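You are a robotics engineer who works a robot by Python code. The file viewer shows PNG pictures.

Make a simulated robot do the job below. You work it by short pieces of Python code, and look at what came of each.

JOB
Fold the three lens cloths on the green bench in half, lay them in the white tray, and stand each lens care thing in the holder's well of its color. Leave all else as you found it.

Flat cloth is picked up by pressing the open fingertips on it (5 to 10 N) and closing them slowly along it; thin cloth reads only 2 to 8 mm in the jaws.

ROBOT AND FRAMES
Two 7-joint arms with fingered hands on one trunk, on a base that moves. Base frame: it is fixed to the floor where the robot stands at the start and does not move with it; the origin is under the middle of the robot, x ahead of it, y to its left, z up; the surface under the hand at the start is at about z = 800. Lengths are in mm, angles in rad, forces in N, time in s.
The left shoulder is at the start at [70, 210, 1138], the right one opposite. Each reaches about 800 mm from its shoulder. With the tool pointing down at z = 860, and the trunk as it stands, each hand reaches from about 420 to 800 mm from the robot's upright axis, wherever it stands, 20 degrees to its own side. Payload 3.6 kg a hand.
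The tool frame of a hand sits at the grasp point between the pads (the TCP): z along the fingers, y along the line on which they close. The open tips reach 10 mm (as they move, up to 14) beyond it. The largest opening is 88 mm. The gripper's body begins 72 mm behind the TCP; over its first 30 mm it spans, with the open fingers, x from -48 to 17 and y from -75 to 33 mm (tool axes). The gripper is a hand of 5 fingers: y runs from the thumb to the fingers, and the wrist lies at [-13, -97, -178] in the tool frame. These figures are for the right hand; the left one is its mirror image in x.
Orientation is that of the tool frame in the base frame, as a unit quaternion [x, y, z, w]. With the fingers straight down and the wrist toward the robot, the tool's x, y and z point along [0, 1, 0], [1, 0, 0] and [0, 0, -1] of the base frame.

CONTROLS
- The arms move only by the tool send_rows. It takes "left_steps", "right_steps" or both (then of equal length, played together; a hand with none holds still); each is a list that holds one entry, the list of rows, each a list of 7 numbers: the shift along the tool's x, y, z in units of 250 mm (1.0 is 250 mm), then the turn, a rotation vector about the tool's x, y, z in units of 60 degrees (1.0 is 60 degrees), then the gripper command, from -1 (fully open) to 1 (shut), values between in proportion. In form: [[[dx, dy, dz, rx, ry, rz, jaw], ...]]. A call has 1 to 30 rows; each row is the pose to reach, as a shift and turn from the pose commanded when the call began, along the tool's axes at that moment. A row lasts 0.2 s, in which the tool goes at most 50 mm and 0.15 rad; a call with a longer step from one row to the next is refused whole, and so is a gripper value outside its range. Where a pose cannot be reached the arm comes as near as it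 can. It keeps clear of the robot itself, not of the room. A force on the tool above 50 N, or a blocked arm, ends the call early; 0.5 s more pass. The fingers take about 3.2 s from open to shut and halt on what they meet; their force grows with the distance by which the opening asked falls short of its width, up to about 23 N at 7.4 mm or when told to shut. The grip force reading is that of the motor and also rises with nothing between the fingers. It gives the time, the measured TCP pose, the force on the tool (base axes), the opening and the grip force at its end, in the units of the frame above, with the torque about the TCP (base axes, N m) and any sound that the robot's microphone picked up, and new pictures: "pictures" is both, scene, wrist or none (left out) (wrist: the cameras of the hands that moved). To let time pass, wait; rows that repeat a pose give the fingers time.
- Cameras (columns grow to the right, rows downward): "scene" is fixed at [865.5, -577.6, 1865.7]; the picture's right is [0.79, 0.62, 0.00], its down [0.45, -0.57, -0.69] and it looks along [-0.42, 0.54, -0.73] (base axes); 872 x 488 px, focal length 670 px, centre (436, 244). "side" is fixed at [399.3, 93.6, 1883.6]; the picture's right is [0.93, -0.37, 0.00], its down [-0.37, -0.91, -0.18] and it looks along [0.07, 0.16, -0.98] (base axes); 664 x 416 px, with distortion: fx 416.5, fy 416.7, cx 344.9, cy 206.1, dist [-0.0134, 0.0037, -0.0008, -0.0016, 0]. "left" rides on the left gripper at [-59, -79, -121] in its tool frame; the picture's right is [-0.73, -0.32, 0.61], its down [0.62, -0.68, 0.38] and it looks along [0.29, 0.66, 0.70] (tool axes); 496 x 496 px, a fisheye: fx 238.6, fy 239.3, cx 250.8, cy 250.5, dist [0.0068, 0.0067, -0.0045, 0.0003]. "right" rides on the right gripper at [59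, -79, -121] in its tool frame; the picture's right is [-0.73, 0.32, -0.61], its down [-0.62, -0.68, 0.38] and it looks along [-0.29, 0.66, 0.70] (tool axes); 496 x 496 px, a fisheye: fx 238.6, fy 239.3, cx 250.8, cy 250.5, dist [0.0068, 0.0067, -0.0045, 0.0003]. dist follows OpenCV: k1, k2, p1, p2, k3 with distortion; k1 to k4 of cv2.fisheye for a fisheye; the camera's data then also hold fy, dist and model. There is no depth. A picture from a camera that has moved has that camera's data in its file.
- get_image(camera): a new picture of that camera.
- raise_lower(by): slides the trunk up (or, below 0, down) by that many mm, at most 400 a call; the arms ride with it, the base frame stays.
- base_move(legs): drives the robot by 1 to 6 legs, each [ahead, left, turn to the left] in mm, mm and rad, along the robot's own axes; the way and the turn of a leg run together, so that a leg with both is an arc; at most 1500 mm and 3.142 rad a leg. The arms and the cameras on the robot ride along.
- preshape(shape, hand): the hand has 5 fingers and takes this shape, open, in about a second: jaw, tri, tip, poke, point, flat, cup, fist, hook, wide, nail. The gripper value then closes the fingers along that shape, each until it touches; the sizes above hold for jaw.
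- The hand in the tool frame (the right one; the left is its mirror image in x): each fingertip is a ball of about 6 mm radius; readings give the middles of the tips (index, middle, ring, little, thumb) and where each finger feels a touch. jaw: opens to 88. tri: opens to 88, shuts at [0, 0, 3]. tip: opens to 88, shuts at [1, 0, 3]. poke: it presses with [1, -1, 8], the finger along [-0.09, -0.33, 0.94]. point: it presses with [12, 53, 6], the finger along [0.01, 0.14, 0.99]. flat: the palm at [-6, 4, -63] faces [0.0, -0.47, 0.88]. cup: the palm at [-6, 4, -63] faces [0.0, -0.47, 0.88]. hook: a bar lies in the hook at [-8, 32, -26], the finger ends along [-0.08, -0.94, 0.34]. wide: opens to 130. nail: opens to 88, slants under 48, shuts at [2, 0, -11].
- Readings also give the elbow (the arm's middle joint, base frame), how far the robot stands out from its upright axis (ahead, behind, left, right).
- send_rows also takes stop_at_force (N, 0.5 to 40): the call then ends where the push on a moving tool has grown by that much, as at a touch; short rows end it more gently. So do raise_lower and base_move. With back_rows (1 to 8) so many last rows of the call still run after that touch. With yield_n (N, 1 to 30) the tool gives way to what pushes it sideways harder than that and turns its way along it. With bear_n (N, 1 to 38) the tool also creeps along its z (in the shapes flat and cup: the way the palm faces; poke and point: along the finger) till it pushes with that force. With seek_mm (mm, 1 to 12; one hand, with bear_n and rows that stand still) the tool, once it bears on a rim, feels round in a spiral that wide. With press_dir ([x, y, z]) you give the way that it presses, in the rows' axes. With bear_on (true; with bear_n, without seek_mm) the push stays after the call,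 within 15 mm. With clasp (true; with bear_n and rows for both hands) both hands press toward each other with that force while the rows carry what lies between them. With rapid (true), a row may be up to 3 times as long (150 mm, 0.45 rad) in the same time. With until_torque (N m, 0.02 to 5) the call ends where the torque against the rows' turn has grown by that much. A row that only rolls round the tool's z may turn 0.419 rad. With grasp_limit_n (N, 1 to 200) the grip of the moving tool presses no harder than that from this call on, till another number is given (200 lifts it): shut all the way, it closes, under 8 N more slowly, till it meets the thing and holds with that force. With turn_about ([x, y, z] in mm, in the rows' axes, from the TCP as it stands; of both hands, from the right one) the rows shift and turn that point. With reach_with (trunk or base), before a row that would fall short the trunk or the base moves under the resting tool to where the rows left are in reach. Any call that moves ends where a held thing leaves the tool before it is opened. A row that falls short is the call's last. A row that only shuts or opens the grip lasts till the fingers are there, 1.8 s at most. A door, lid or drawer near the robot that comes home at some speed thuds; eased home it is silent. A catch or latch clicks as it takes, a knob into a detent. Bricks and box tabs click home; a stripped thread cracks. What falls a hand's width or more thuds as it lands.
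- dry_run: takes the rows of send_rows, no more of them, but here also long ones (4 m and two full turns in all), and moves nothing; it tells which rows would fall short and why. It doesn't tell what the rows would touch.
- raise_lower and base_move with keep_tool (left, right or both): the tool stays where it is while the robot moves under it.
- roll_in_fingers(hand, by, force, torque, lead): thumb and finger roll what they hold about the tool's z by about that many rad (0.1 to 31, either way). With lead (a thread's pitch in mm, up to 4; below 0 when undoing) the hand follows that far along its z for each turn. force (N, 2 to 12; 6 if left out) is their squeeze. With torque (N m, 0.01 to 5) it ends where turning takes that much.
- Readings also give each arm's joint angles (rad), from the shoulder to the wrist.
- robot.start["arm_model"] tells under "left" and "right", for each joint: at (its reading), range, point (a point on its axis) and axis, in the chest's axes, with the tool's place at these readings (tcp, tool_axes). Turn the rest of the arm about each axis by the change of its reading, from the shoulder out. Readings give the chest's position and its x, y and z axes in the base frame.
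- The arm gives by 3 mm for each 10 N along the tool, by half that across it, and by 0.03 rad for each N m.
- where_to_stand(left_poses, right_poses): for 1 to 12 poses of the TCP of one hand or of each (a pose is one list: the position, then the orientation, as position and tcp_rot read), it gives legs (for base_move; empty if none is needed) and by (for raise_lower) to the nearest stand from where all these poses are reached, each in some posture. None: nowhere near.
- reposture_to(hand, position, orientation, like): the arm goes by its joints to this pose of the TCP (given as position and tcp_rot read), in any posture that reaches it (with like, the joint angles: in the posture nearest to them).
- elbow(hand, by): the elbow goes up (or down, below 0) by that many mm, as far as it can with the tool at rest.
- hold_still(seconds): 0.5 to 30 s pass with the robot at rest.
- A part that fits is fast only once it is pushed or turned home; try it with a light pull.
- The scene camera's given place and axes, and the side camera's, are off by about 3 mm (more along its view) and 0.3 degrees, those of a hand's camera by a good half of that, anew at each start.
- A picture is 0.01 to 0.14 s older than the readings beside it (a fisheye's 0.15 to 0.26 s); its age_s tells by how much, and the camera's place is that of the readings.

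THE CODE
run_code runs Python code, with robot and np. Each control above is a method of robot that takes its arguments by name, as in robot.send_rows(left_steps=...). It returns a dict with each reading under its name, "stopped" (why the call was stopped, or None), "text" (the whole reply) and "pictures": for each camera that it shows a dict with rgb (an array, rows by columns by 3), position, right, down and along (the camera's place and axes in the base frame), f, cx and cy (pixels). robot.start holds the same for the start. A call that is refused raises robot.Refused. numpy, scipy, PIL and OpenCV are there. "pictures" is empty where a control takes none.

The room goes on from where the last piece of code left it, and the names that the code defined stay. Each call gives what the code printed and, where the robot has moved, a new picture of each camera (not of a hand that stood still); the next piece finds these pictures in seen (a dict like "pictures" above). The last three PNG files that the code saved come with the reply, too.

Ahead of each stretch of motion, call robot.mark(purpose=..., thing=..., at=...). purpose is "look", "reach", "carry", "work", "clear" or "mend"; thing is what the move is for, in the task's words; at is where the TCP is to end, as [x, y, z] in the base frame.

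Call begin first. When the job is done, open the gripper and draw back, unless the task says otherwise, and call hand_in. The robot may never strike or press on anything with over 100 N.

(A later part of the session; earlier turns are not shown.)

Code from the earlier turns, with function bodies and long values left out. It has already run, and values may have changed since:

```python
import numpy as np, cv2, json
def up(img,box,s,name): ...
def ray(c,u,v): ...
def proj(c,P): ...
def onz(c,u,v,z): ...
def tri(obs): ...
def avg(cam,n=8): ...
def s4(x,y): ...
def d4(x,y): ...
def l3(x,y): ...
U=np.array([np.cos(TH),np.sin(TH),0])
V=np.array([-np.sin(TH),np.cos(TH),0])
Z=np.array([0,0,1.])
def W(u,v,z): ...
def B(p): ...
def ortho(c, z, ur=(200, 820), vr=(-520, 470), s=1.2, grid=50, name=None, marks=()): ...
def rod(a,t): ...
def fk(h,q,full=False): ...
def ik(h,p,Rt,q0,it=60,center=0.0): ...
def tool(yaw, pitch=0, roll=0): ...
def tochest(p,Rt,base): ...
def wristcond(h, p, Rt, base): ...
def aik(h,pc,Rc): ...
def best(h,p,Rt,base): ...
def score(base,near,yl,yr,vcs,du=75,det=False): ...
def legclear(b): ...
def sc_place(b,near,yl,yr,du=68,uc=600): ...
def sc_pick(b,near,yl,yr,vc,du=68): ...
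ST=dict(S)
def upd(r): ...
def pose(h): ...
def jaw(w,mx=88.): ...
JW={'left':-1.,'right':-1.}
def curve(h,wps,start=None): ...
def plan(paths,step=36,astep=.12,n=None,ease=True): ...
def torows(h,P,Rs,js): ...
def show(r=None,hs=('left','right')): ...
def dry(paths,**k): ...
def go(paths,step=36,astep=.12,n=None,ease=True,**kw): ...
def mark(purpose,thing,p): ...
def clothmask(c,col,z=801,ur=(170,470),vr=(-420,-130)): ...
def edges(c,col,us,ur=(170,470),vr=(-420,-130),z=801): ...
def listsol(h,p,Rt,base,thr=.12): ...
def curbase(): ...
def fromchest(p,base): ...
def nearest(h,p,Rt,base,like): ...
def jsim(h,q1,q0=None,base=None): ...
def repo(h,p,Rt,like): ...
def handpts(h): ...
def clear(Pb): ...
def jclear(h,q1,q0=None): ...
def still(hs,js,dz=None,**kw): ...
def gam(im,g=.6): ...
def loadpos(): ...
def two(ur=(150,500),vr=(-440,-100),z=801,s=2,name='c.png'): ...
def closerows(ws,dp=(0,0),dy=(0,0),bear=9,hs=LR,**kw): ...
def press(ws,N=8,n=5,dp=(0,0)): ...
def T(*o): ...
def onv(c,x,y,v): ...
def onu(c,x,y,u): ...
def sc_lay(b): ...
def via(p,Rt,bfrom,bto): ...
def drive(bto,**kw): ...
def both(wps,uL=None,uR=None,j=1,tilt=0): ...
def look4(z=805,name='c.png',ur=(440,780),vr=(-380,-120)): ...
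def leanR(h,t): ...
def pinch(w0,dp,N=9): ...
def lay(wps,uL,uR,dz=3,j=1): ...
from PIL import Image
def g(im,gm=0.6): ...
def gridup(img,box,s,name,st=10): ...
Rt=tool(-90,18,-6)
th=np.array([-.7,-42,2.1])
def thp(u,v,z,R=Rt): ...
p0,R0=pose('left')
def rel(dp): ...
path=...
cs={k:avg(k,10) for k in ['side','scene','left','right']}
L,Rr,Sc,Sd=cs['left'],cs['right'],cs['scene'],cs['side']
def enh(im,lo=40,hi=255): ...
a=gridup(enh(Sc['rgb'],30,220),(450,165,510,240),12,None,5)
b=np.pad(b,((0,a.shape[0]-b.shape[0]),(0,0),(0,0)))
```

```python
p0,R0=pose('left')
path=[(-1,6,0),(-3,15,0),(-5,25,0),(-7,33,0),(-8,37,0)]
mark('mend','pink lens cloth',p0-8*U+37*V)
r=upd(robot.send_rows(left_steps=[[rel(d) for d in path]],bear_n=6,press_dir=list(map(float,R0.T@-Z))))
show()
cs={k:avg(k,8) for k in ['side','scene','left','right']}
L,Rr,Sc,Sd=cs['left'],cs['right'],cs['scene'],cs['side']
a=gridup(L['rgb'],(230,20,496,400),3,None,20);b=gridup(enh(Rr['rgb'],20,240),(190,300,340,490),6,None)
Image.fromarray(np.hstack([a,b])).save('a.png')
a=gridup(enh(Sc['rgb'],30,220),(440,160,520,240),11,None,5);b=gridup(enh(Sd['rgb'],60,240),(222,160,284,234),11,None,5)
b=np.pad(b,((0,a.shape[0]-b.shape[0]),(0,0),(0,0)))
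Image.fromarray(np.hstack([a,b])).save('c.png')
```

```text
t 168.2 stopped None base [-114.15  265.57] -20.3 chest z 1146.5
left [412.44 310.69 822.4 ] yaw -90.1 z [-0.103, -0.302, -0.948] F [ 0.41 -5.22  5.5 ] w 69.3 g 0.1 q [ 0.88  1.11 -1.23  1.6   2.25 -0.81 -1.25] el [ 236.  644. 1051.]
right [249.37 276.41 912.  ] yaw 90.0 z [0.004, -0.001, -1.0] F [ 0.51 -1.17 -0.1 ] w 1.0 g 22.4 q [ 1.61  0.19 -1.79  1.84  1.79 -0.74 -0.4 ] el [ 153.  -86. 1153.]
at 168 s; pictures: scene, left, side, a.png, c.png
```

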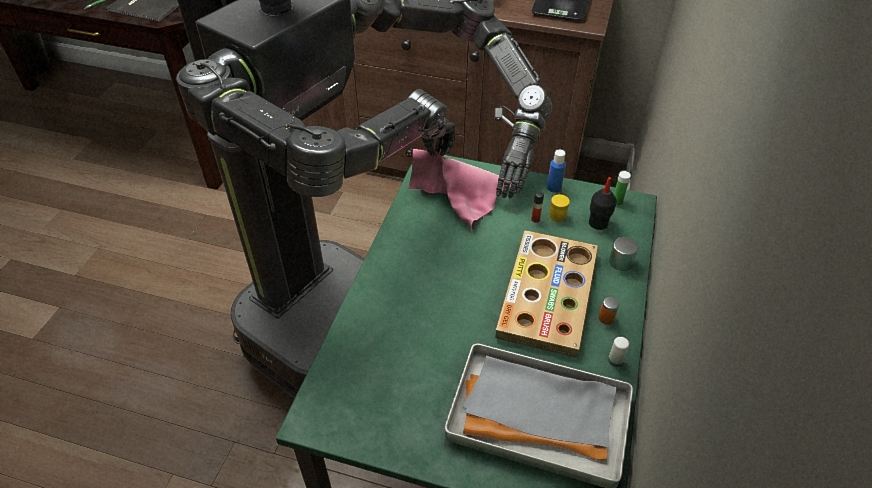

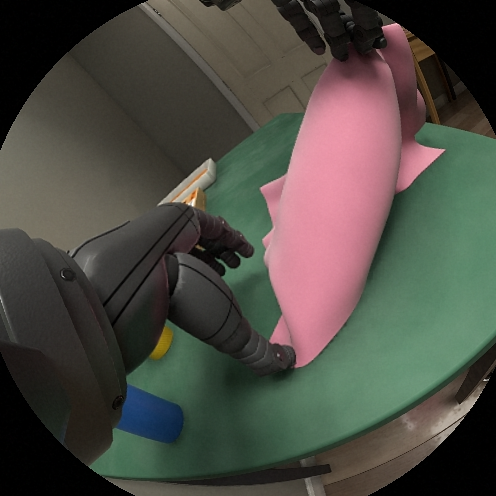

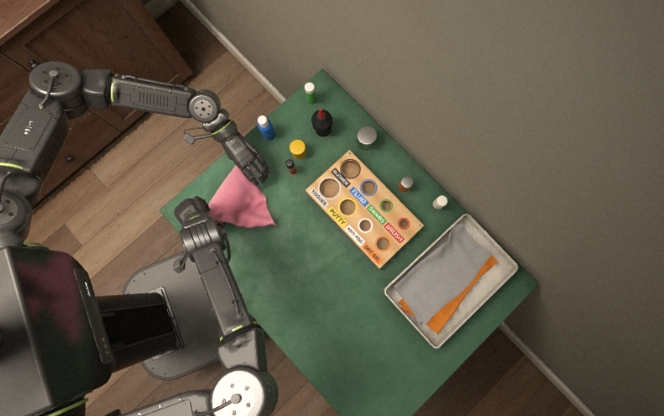

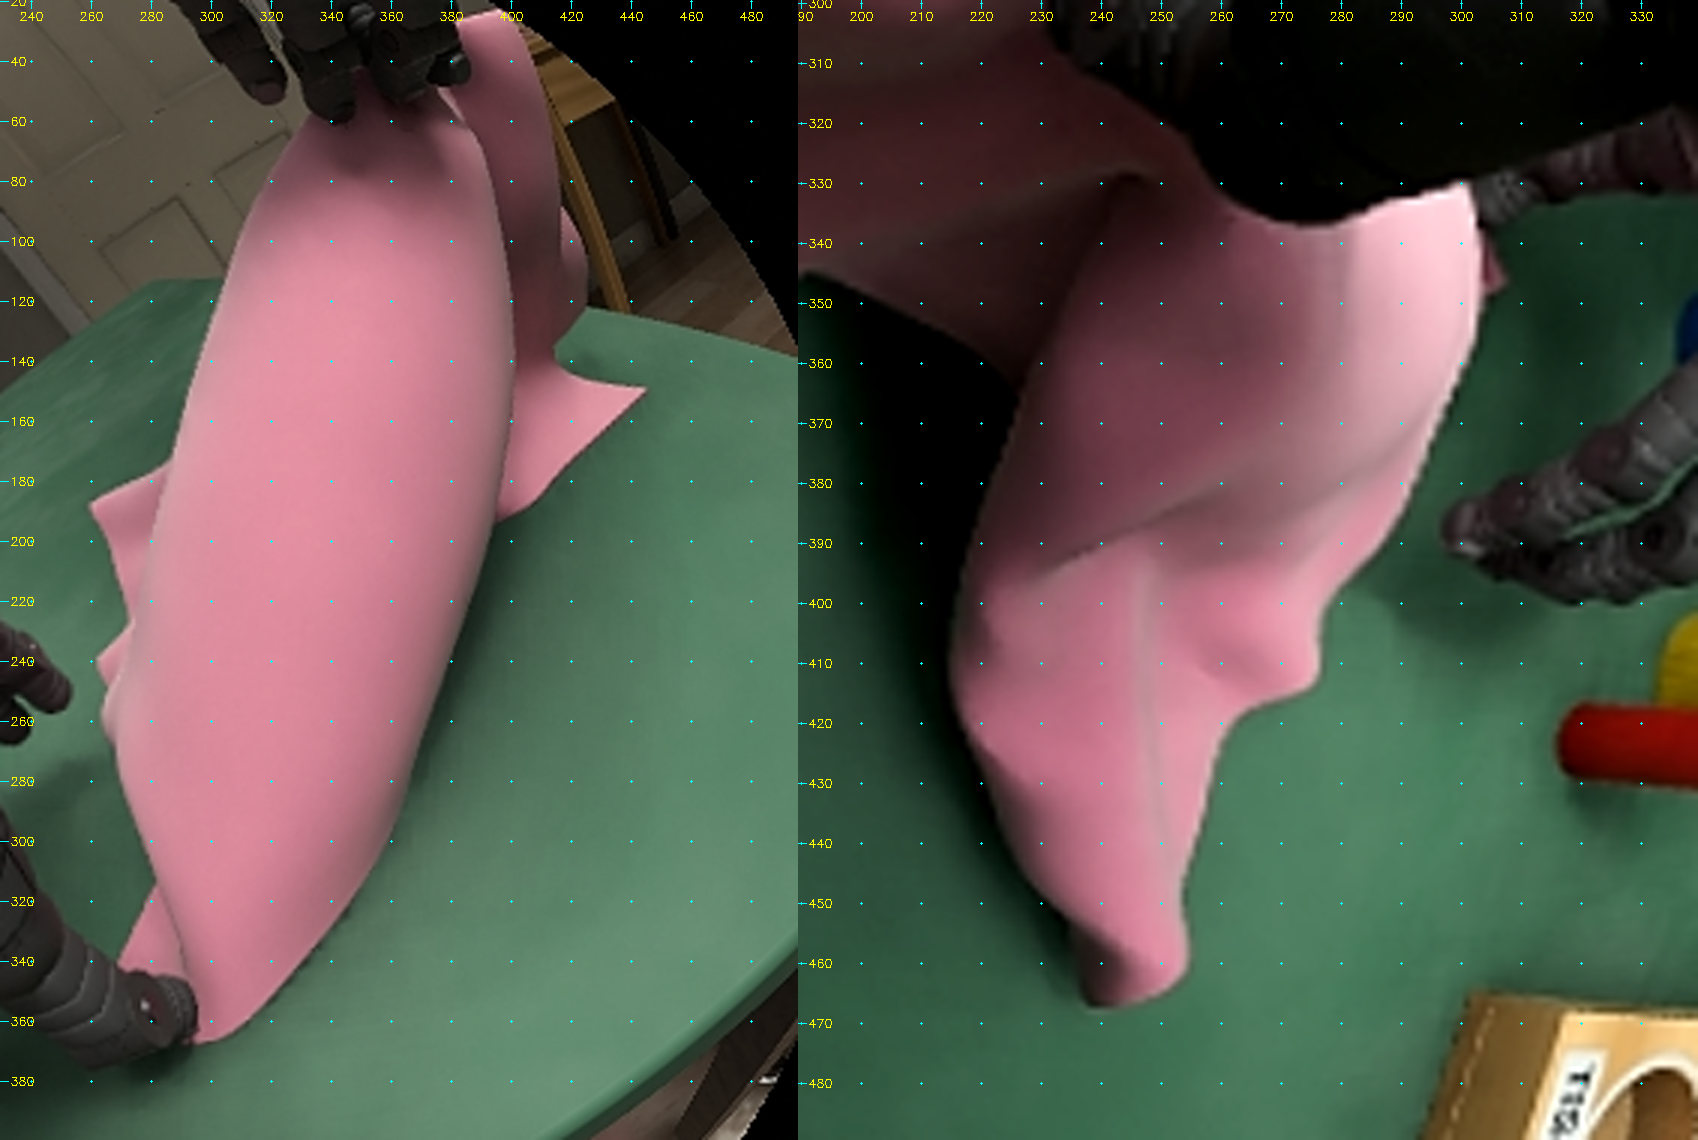

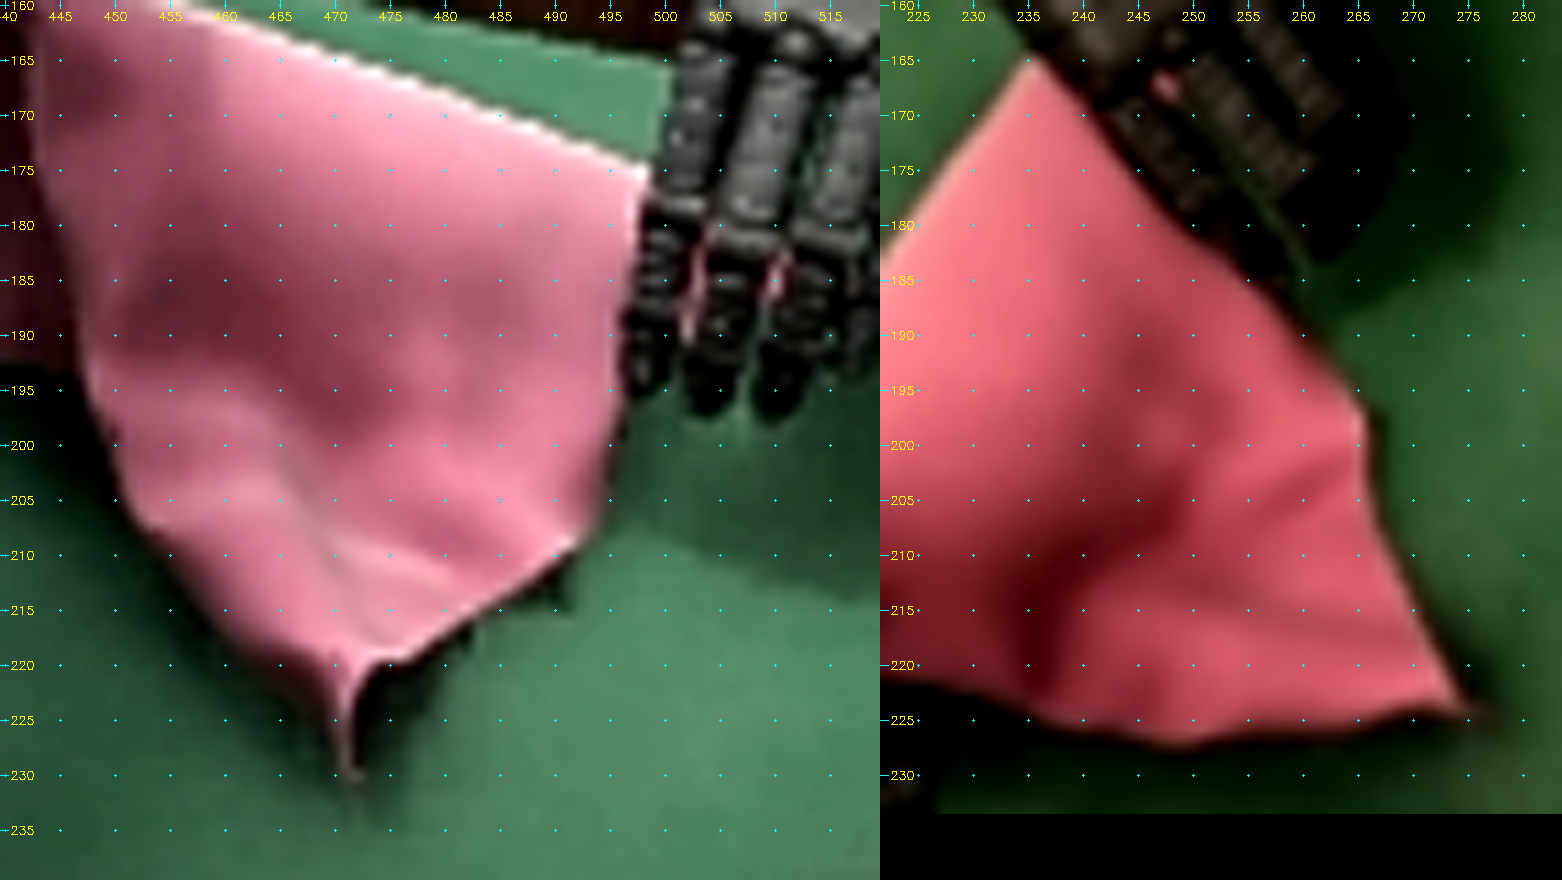

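```python
F={'F0':[(Sc,471.5,231),(Sd,276,225),(Rr,238,467)],
'F1':[(Sc,473,219.5),(Sd,273,223),(L,260,188),(Rr,253,461)],
'F2':[(Sc,483,214),(Sd,266,206),(Rr,261,419)],
'F3':[(Sc,491.5,209),(Sd,265.5,197.5),(L,262,240),(Rr,276,412)],
'cor':[(Sd,247.5,167),(Rr,307,347)],
}
for k,o in F.items(): print(k,T(*o))
for q in [(259,188),(252,182),(243,172),(235,165)]: print(q,[B(onz(Sd,*q,z)).round() for z in (803,820)])
for q in [(265,260),(268,280),(281,312),(289,335),(302,366),(269,340),(345,320),(396,192),(445,149)]: print(q,[B(onz(L,*q,z)).round() for z in (803,820)])
for q in [(278,400),(288,387),(298,365),(303,345)]: print(q,[B(onz(Rr,*q,z)).round() for z in (803,820)])
o=[ortho(c,806,ur=(180,460),vr=(130,400),s=2.2,grid=25) for c in (Sd,Sc,L)]
Image.fromarray(np.hstack(o)).save('c.png')
```

```text
F0 (array([373.8, 160. , 812.1]), np.float64(2.8))
F1 (array([373.1, 171.3, 830.7]), np.float64(1.9))
F2 (array([386.2, 220.5, 807.3]), np.float64(0.9))
F3 (array([400.9, 236.3, 811.6]), np.float64(2.3))
cor (array([421.5, 333.3, 813.2]), np.float64(0.4))
(259, 188) [array([406., 272., 803.]), array([406., 267., 820.])]
(252, 182) [array([403., 297., 803.]), array([403., 291., 820.])]
(243, 172) [array([404., 334., 803.]), array([404., 328., 820.])]
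(235, 165) [array([401., 364., 803.]), array([401., 357., 820.])]
(265, 260) [array([407., 255., 803.]), array([401., 280., 820.])]
(268, 280) [array([410., 280., 803.]), array([404., 302., 820.])]
(281, 312) [array([409., 317., 803.]), array([403., 333., 820.])]
(289, 335) [array([409., 338., 803.]), array([403., 351., 820.])]
(302, 366) [array([407., 362., 803.]), array([401., 371., 820.])]
(269, 340) [array([423., 333., 803.]), array([415., 347., 820.])]
(345, 320) [array([374., 350., 803.]), array([373., 361., 820.])]
(396, 192) [array([287., 287., 803.]), array([299., 307., 820.])]
(445, 149) [array([219., 284., 803.]), array([241., 305., 820.])]
(278, 400) [array([406., 250., 803.]), array([390., 246., 820.])]
(288, 387) [array([416., 272., 803.]), array([399., 267., 820.])]
(298, 365) [array([423., 308., 803.]), array([406., 299., 820.])]
(303, 345) [array([423., 339., 803.]), array([406., 329., 820.])]
at 168 s; pictures: c.png
```

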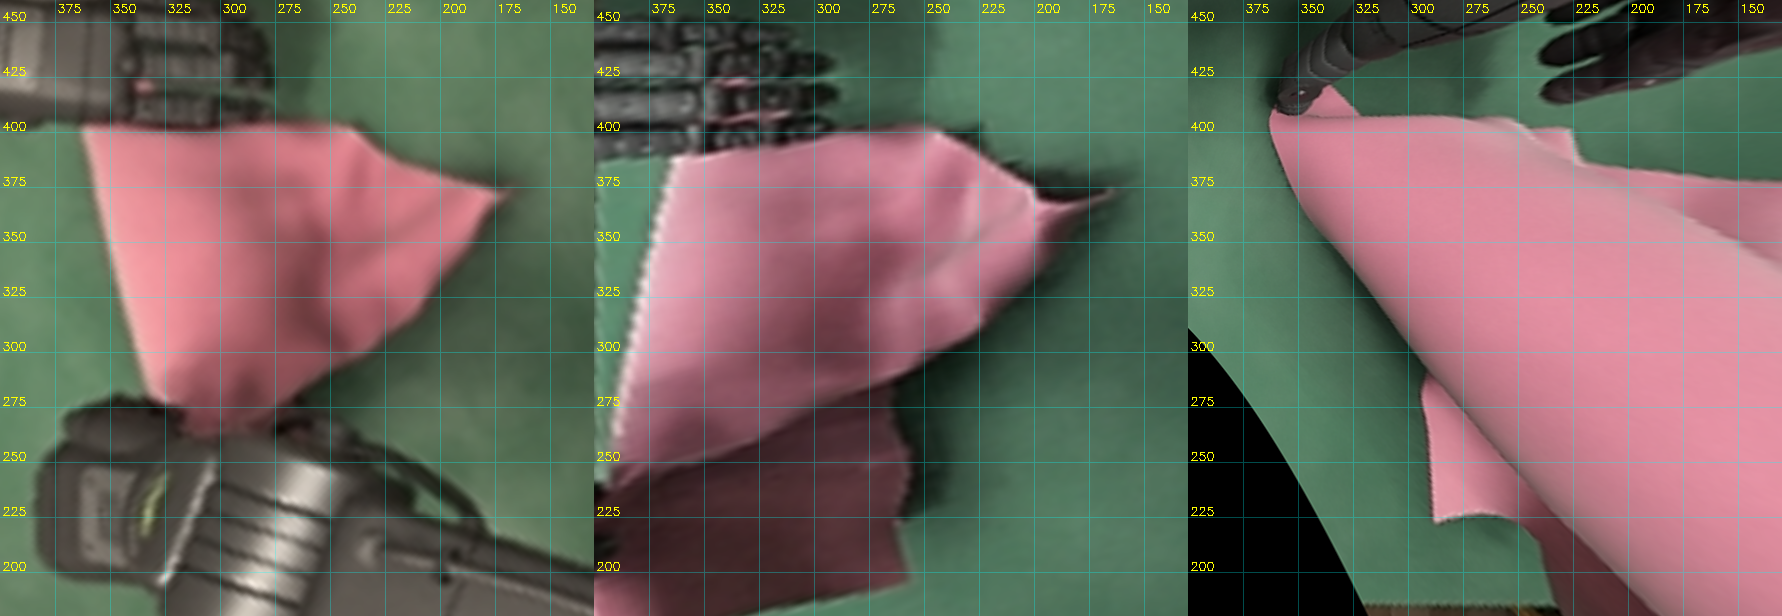

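```python
p0,R0=pose('left')
Rt=tool(-99,1,0);pt=W(362,258,814)
path={'left':[(p0+np.array(4*U+22*Z),R0,None),(W(388,284,862),tool(-95,7,-2),jaw(66)),(W(364,259,848),Rt,jaw(66)),(pt,Rt,jaw(66))]}
print(dry(path))
mark('reach','pink lens cloth',pt)
r=go(path,step=26)
if not r['stopped']:
    r=upd(robot.send_rows(left_steps=[[[0,0,0,0,0,0,jaw(66)]]*4],bear_n=8))
show();print(r['text'])
cs={k:avg(k,3) for k in ['side','scene','left','right']}
Image.fromarray(np.hstack([cs['left']['rgb'],cs['right']['rgb']]).astype(np.uint8)).resize((1984,992),Image.LANCZOS).save('a.png')
up(cs['scene']['rgb'],(380,110,580,250),5,'b.png')
```

```text
rows 7 every row is in reach
left fingertips at the last pose, as now bent (base frame): [[245.0, 333.0, 810.0], [260.0, 336.0, 810.0], [272.0, 339.0, 813.0], [285.0, 342.0, 826.0], [231.0, 417.0, 810.0]]
{'stopped': None, 'text': 'every row is in reach\nleft fingertips at the last pose, as now bent (base frame): [[245.0, 333.0, 810.0], [260.0, 336.0, 810.0], [272.0, 339.0, 813.0], [285.0, 342.0, 826.0], [231.0, 417.0, 810.0]]', 'every row is in reach': '', 'left fingertips at the last pose, as now bent (base frame)': [[245.0, 333.0, 810.0], [260.0, 336.0, 810.0], [272.0, 339.0, 813.0], [285.0, 342.0, 826.0], [231.0, 417.0, 810.0]], 'pictures': {}}
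t 171.4 stopped None base [-114.19  265.48] -20.3 chest z 1146.6
left [361.35 259.07 810.3 ] yaw -98.9 z [-0.001, -0.018, -1.0] F [-0.05 -0.95  7.2 ] w 65.7 g 0.0 q [ 1.07  1.   -1.45  1.85  1.65 -0.8  -0.72] el [ 265.  612. 1059.]
right [248.79 276.86 912.1 ] yaw 90.0 z [0.004, -0.001, -1.0] F [ 1.45 -0.14  0.1 ] w 1.0 g 23.1 q [ 1.61  0.19 -1.79  1.84  1.79 -0.74 -0.4 ] el [ 153.  -86. 1153.]
time: 171.4
left_position: [240.6, 373.9, 810.3]
left_tcp_rot: [0.994, 0.111, 0.002, 0.009]
left_contact_force: [0.3, -0.9, 7.2]
left_mean force: [0.14, -0.54, 5.01]
left_torque: [0.28, 0.04, 0.04]
left_gripper_width: 65.7
left_grasp_force: 0.0
left_shape: jaw
left_fingertips: [[-5.2, 38.7, 3.3], [8.3, 39.2, 3.2], [23.0, 38.4, -0.5], [36.6, 40.0, -12.0], [-0.4, -40.3, 2.0]]
left_joint angles: [1.073, 1.004, -1.452, 1.85, 1.651, -0.799, -0.716]
left_elbow: [21.0, 667.0, 1059.0]
right_position: [129.4, 349.0, 912.1]
right_tcp_rot: [-0.187, 0.982, 0.0, 0.002]
right_contact_force: [1.4, 0.4, 0.1]
right_mean force: [1.64, 0.33, 0.15]
right_torque: [-0.06, 0.14, 0.1]
right_gripper_width: 1.0
right_grasp_force: 23.1
right_shape: jaw
right_fingertips: [[6.1, 5.2, 3.4], [-9.2, 7.4, 1.9], [-23.0, -0.5, 0.1], [-35.4, 0.9, -10.0], [0.3, -1.8, 0.1]]
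right_joint angles: [1.613, 0.19, -1.789, 1.845, 1.789, -0.744, -0.398]
right_elbow: [174.0, -24.0, 1153.0]
left joints allow a turn about the tool's z of: [2.618, -0.873]
trunk travel left (down, up): [-682.0, 258.0]
robot x, y, heading: [-203.9, 204.8, 0.022]
stands out: [510.0, 270.0, 520.0, 300.0]
chest position: [-204.9, 209.5, 1146.6]
chest axes: [[0.9998, 0.0217, -0.0021], [-0.0217, 0.9998, -0.0009], [0.0021, 0.0009, 1.0]]
at 171 s; pictures: scene, left, side, a.png, b.png
```

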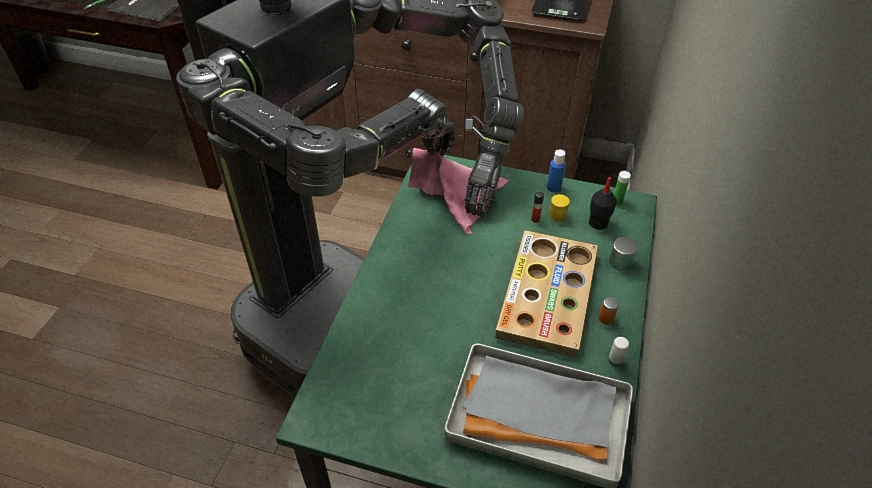

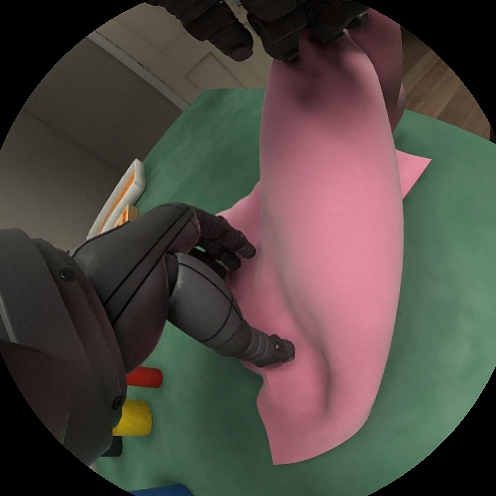

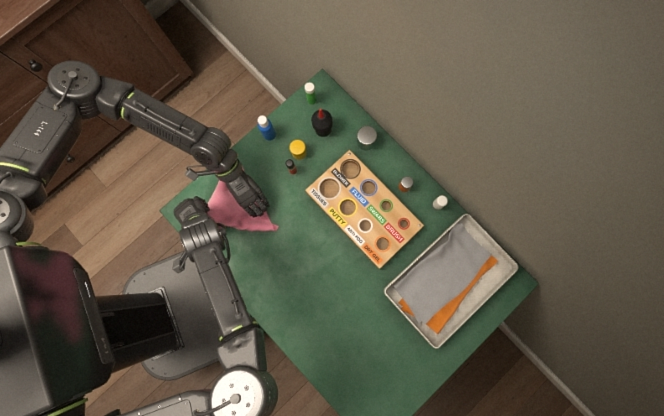

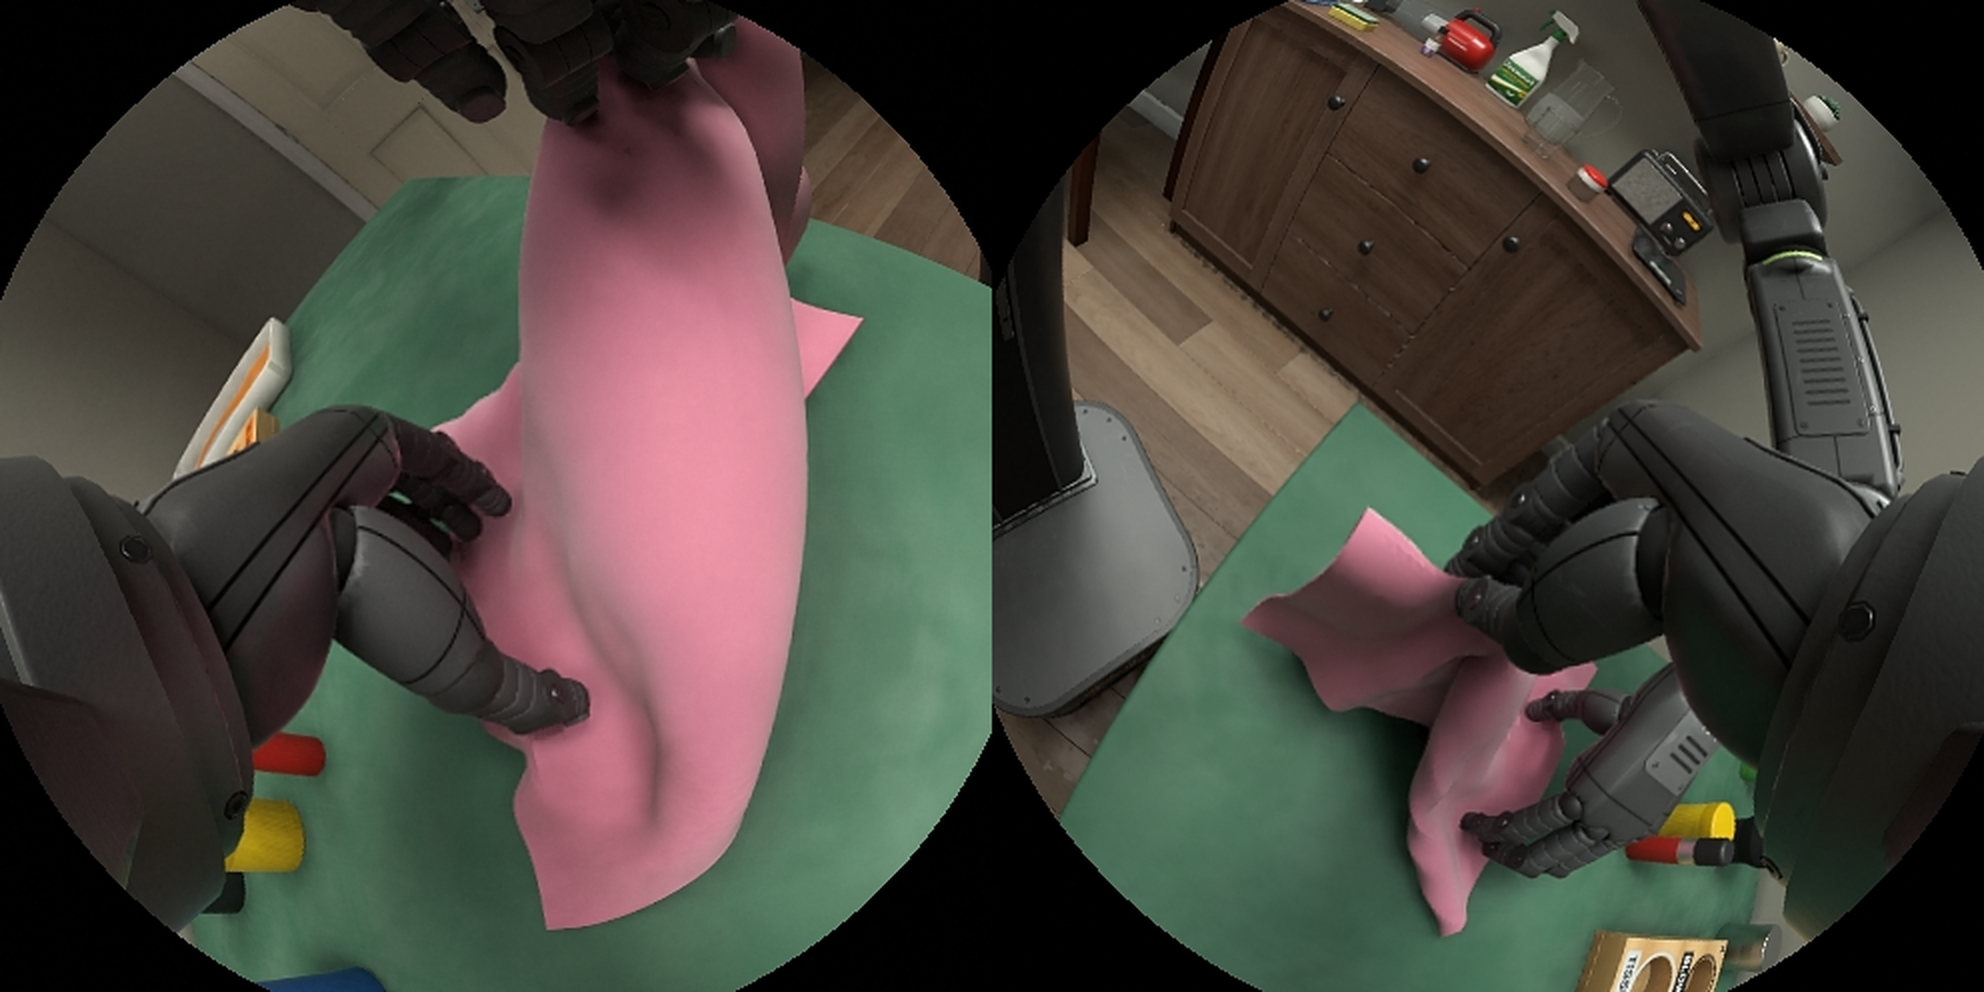

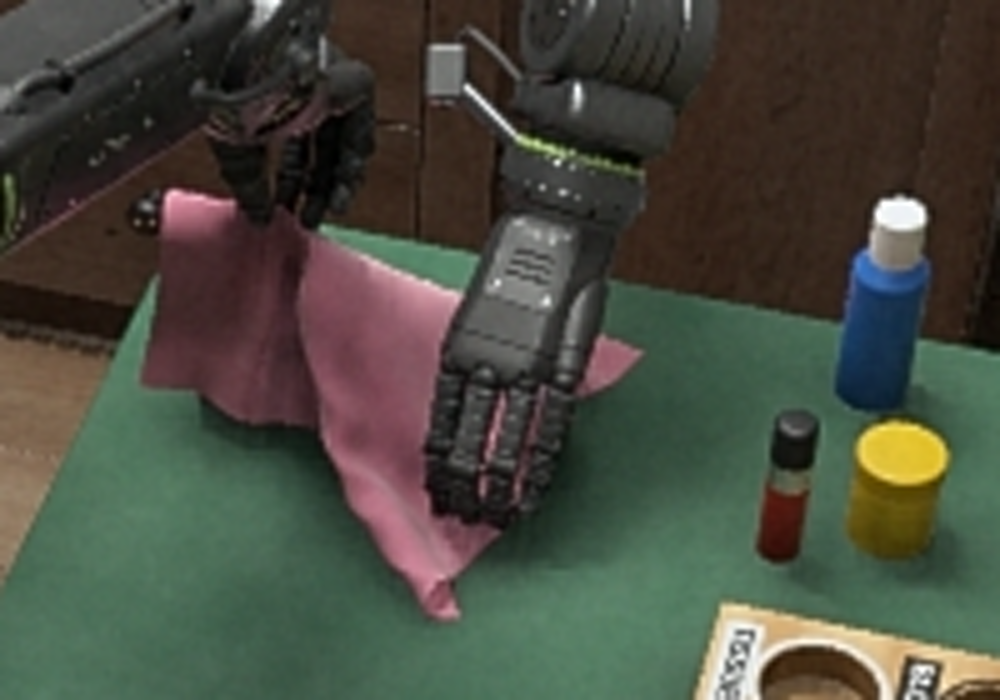

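```python
L=cs['left']
print('corner',B(onz(L,274,465,804)).round(),'edge',B(onz(L,257,400,804)).round(),B(onz(L,262,375,804)).round())
r=upd(robot.send_rows(left_steps=[[[0,0,0,1.7/60,0,0,jaw(66)]]*3],bear_n=9))
show(hs=['left']);print(B(np.array(r['left_torque'])*100)/100,r['left_fingertips'],[k for k in r if 'touch' in k or 'feel' in k])
```

```text
corner [414. 355. 804.] edge [402. 313. 804.] [391. 302. 804.]
t 172.7 stopped None base [-114.15  265.57] -20.3 chest z 1146.6
left [361.56 257.7  810.8 ] yaw -98.9 z [0.001, -0.004, -1.0] F [ 0.49 -0.95  9.7 ] w 67.7 g 4.9 q [ 1.08  0.99 -1.46  1.85  1.63 -0.81 -0.69] el [ 267.  609. 1060.]
[-0.22  0.01  0.  ] [[-5.2, 38.2, 3.8], [9.2, 38.0, 3.1], [23.0, 34.4, -0.4], [35.5, 34.7, -10.3], [0.1, -37.2, 3.0]] []
at 173 s; pictures: scene, side
```

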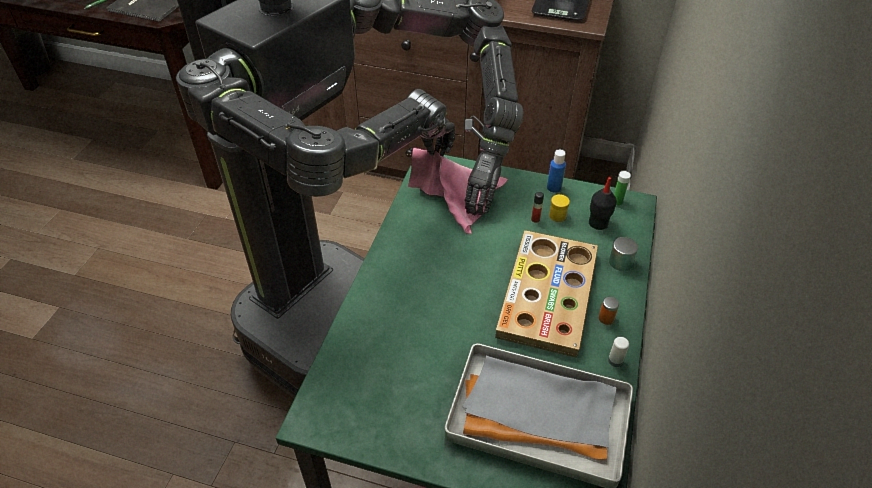

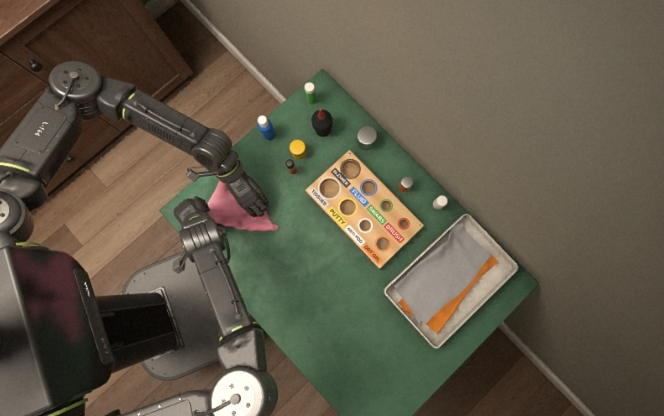

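```python
cs={k:avg(k,8) for k in ['side','scene','left','right']}
L,Rr,Sc,Sd=cs['left'],cs['right'],cs['scene'],cs['side']
a=gridup(g(L['rgb'],.8),(190,190,370,480),4,None,20);b=gridup(g(Rr['rgb'],.8),(190,320,335,480),7,None)
b=np.pad(b,((0,a.shape[0]-b.shape[0]),(0,0),(0,0)))
Image.fromarray(np.hstack([a,b])).save('a.png')
a=gridup(enh(Sc['rgb'],10,220),(440,160,520,240),11,None,5);b=gridup(enh(Sd['rgb'],30,240),(215,160,284,238),11,None,5)
b=np.pad(b,((0,a.shape[0]-b.shape[0]),(0,0),(0,0)))
Image.fromarray(np.hstack([a,b])).save('c.png')
p,Rm=pose('left');print([B(p+Rm@np.array(t)).round() for t in ST['left_fingertips']])
```

```text
[array([351., 221., 807.]), array([365., 219., 808.]), array([379., 220., 811.]), array([391., 218., 821.]), array([367., 294., 808.])]
at 173 s; pictures: a.png, c.png
```

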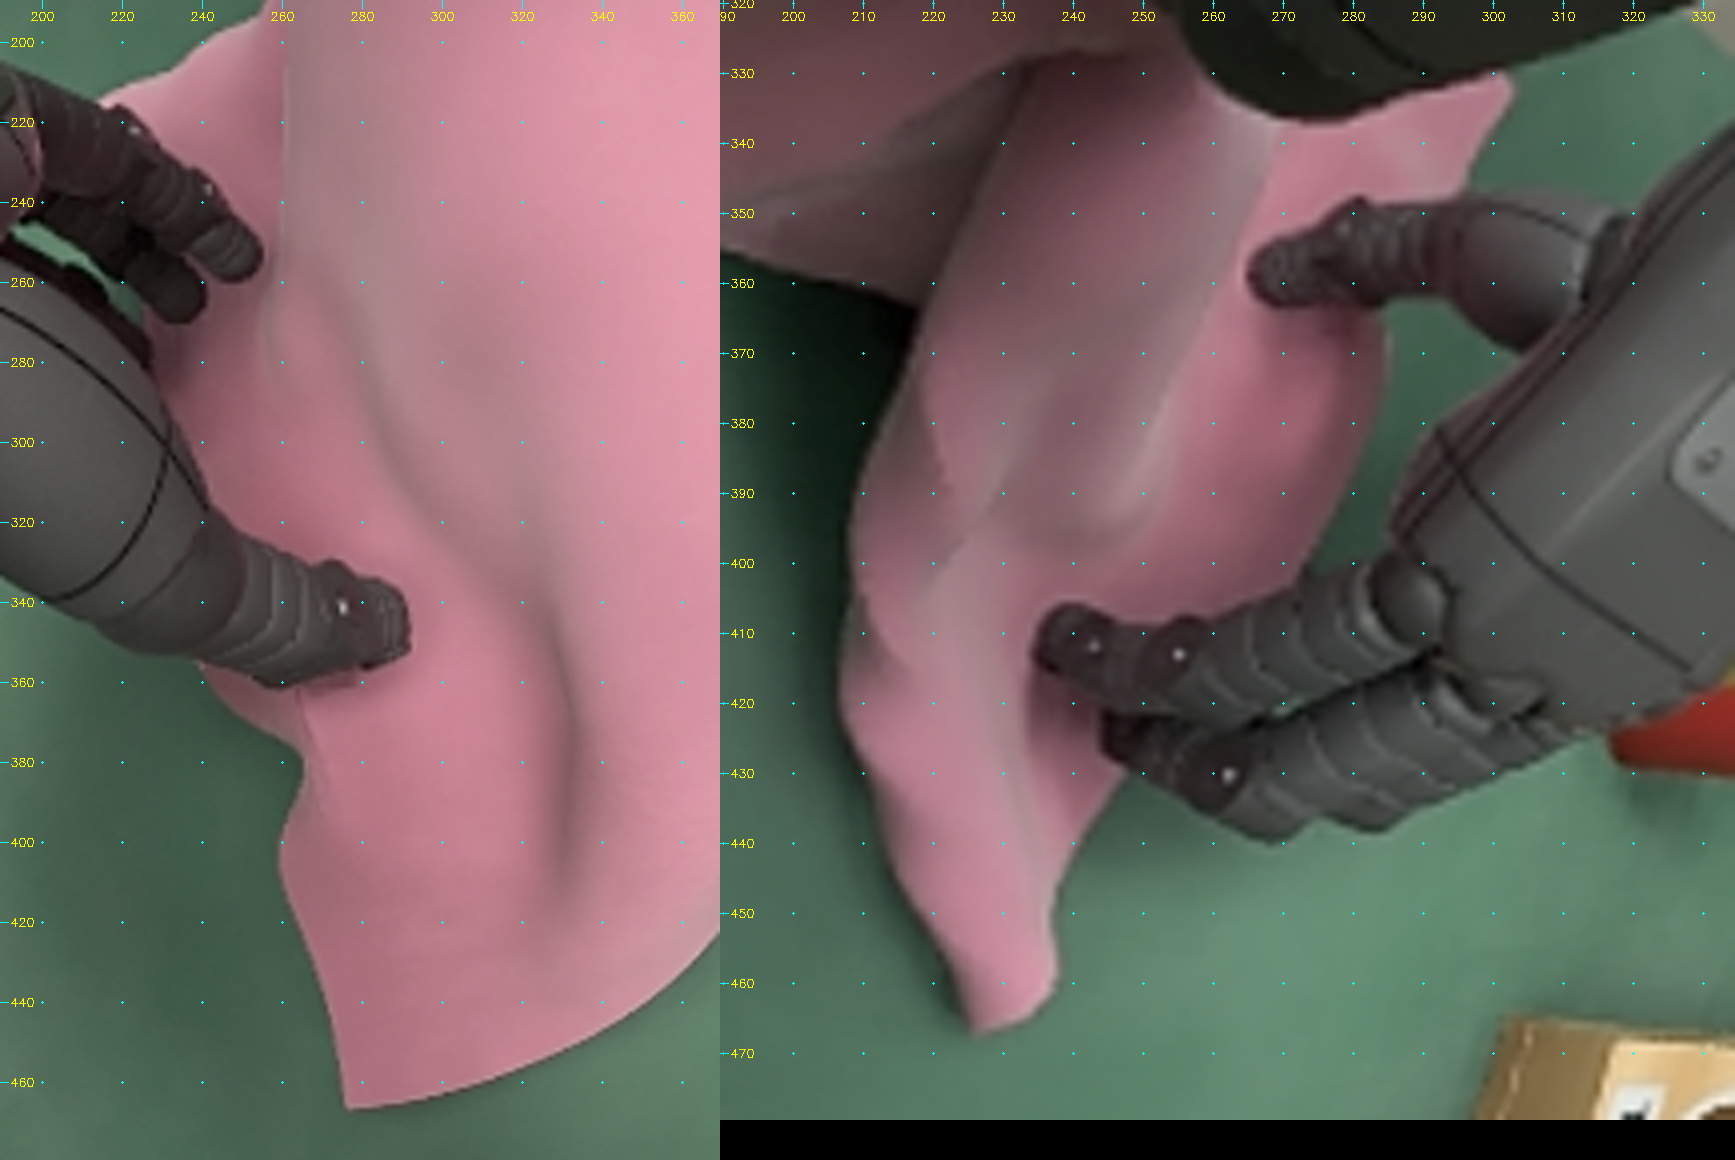

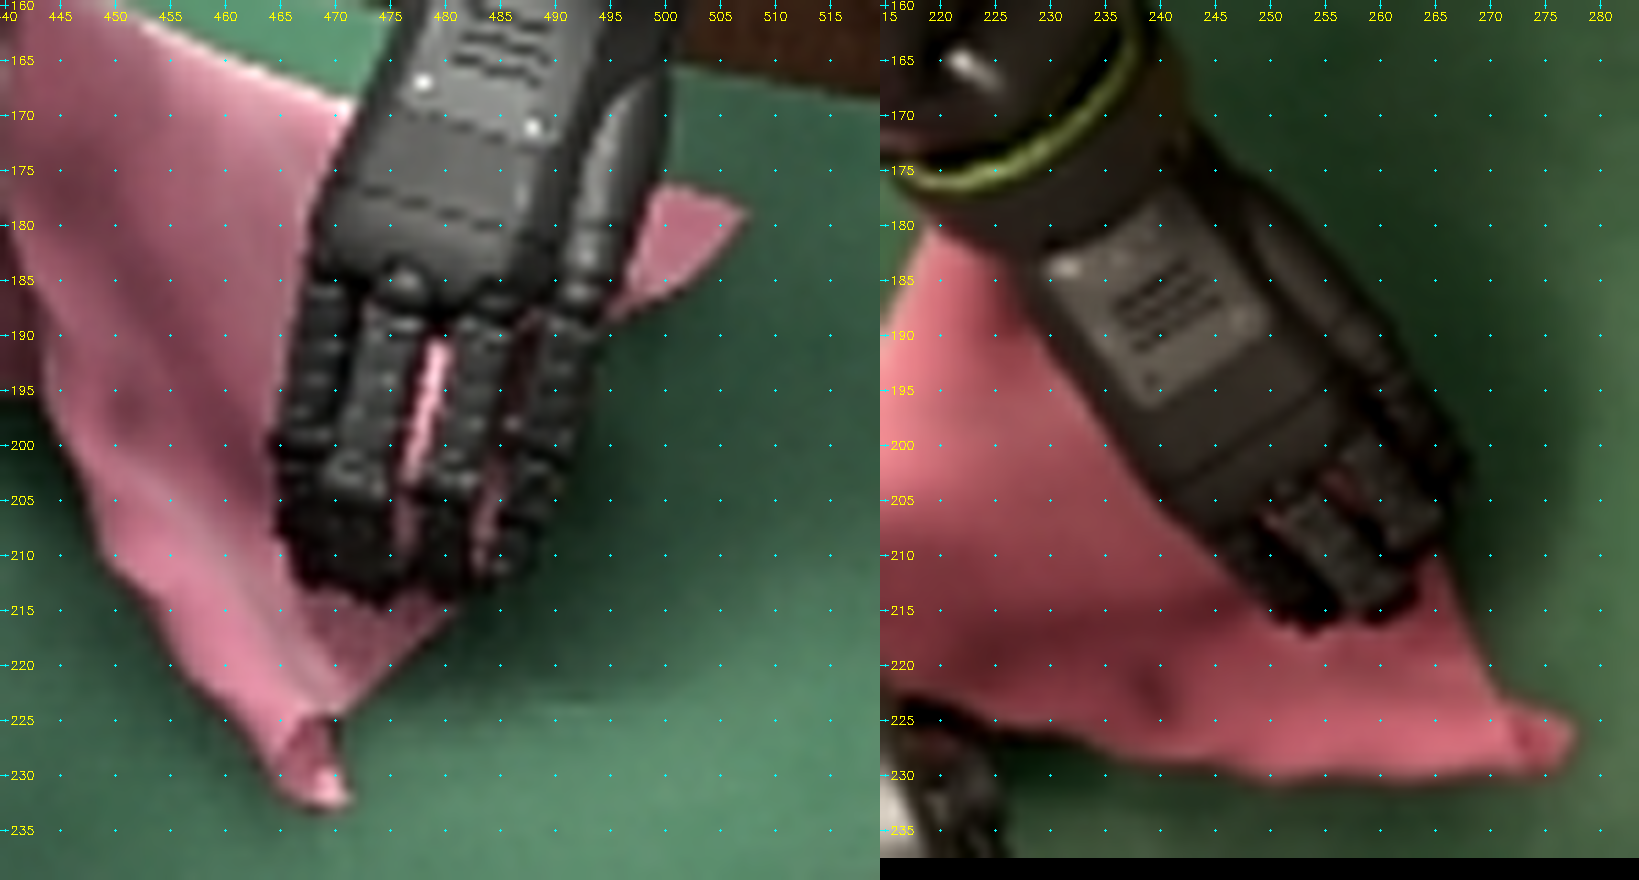

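```python
print(T((Sc,507,179),(L,276,467),(Rr,303,333)))
mark('work','pink lens cloth',pose('left')[0])
r=upd(robot.send_rows(left_steps=[[[0,0,0,0,0,0,1.]]*4],bear_n=9));JW['left']=1.
show(hs=['left']);print(r['left_fingertips'])
cs={k:avg(k,3) for k in ['side','scene','left','right']}
Image.fromarray(np.hstack([cs['left']['rgb'],cs['right']['rgb']]).astype(np.uint8)).resize((1984,992),Image.LANCZOS).save('a.png')
up(cs['scene']['rgb'],(380,110,580,250),5,'b.png')
```

```text
(array([412.5, 354.5, 806.9]), np.float64(1.7))
t 174.6 stopped None base [-114.19  265.48] -20.3 chest z 1146.7
left [361.28 256.73 810.2 ] yaw -98.9 z [0.0, 0.0, -1.0] F [ 1.76 -3.17 11.8 ] w 13.9 g 23.5 q [ 1.08  0.99 -1.46  1.85  1.63 -0.81 -0.69] el [ 267.  609. 1059.]
[[-5.7, 13.0, 3.3], [9.0, 12.5, 2.8], [22.6, 9.3, 1.1], [36.0, 10.0, -10.7], [-3.1, 1.9, -4.2]]
at 175 s; pictures: scene, left, side, a.png, b.png
```

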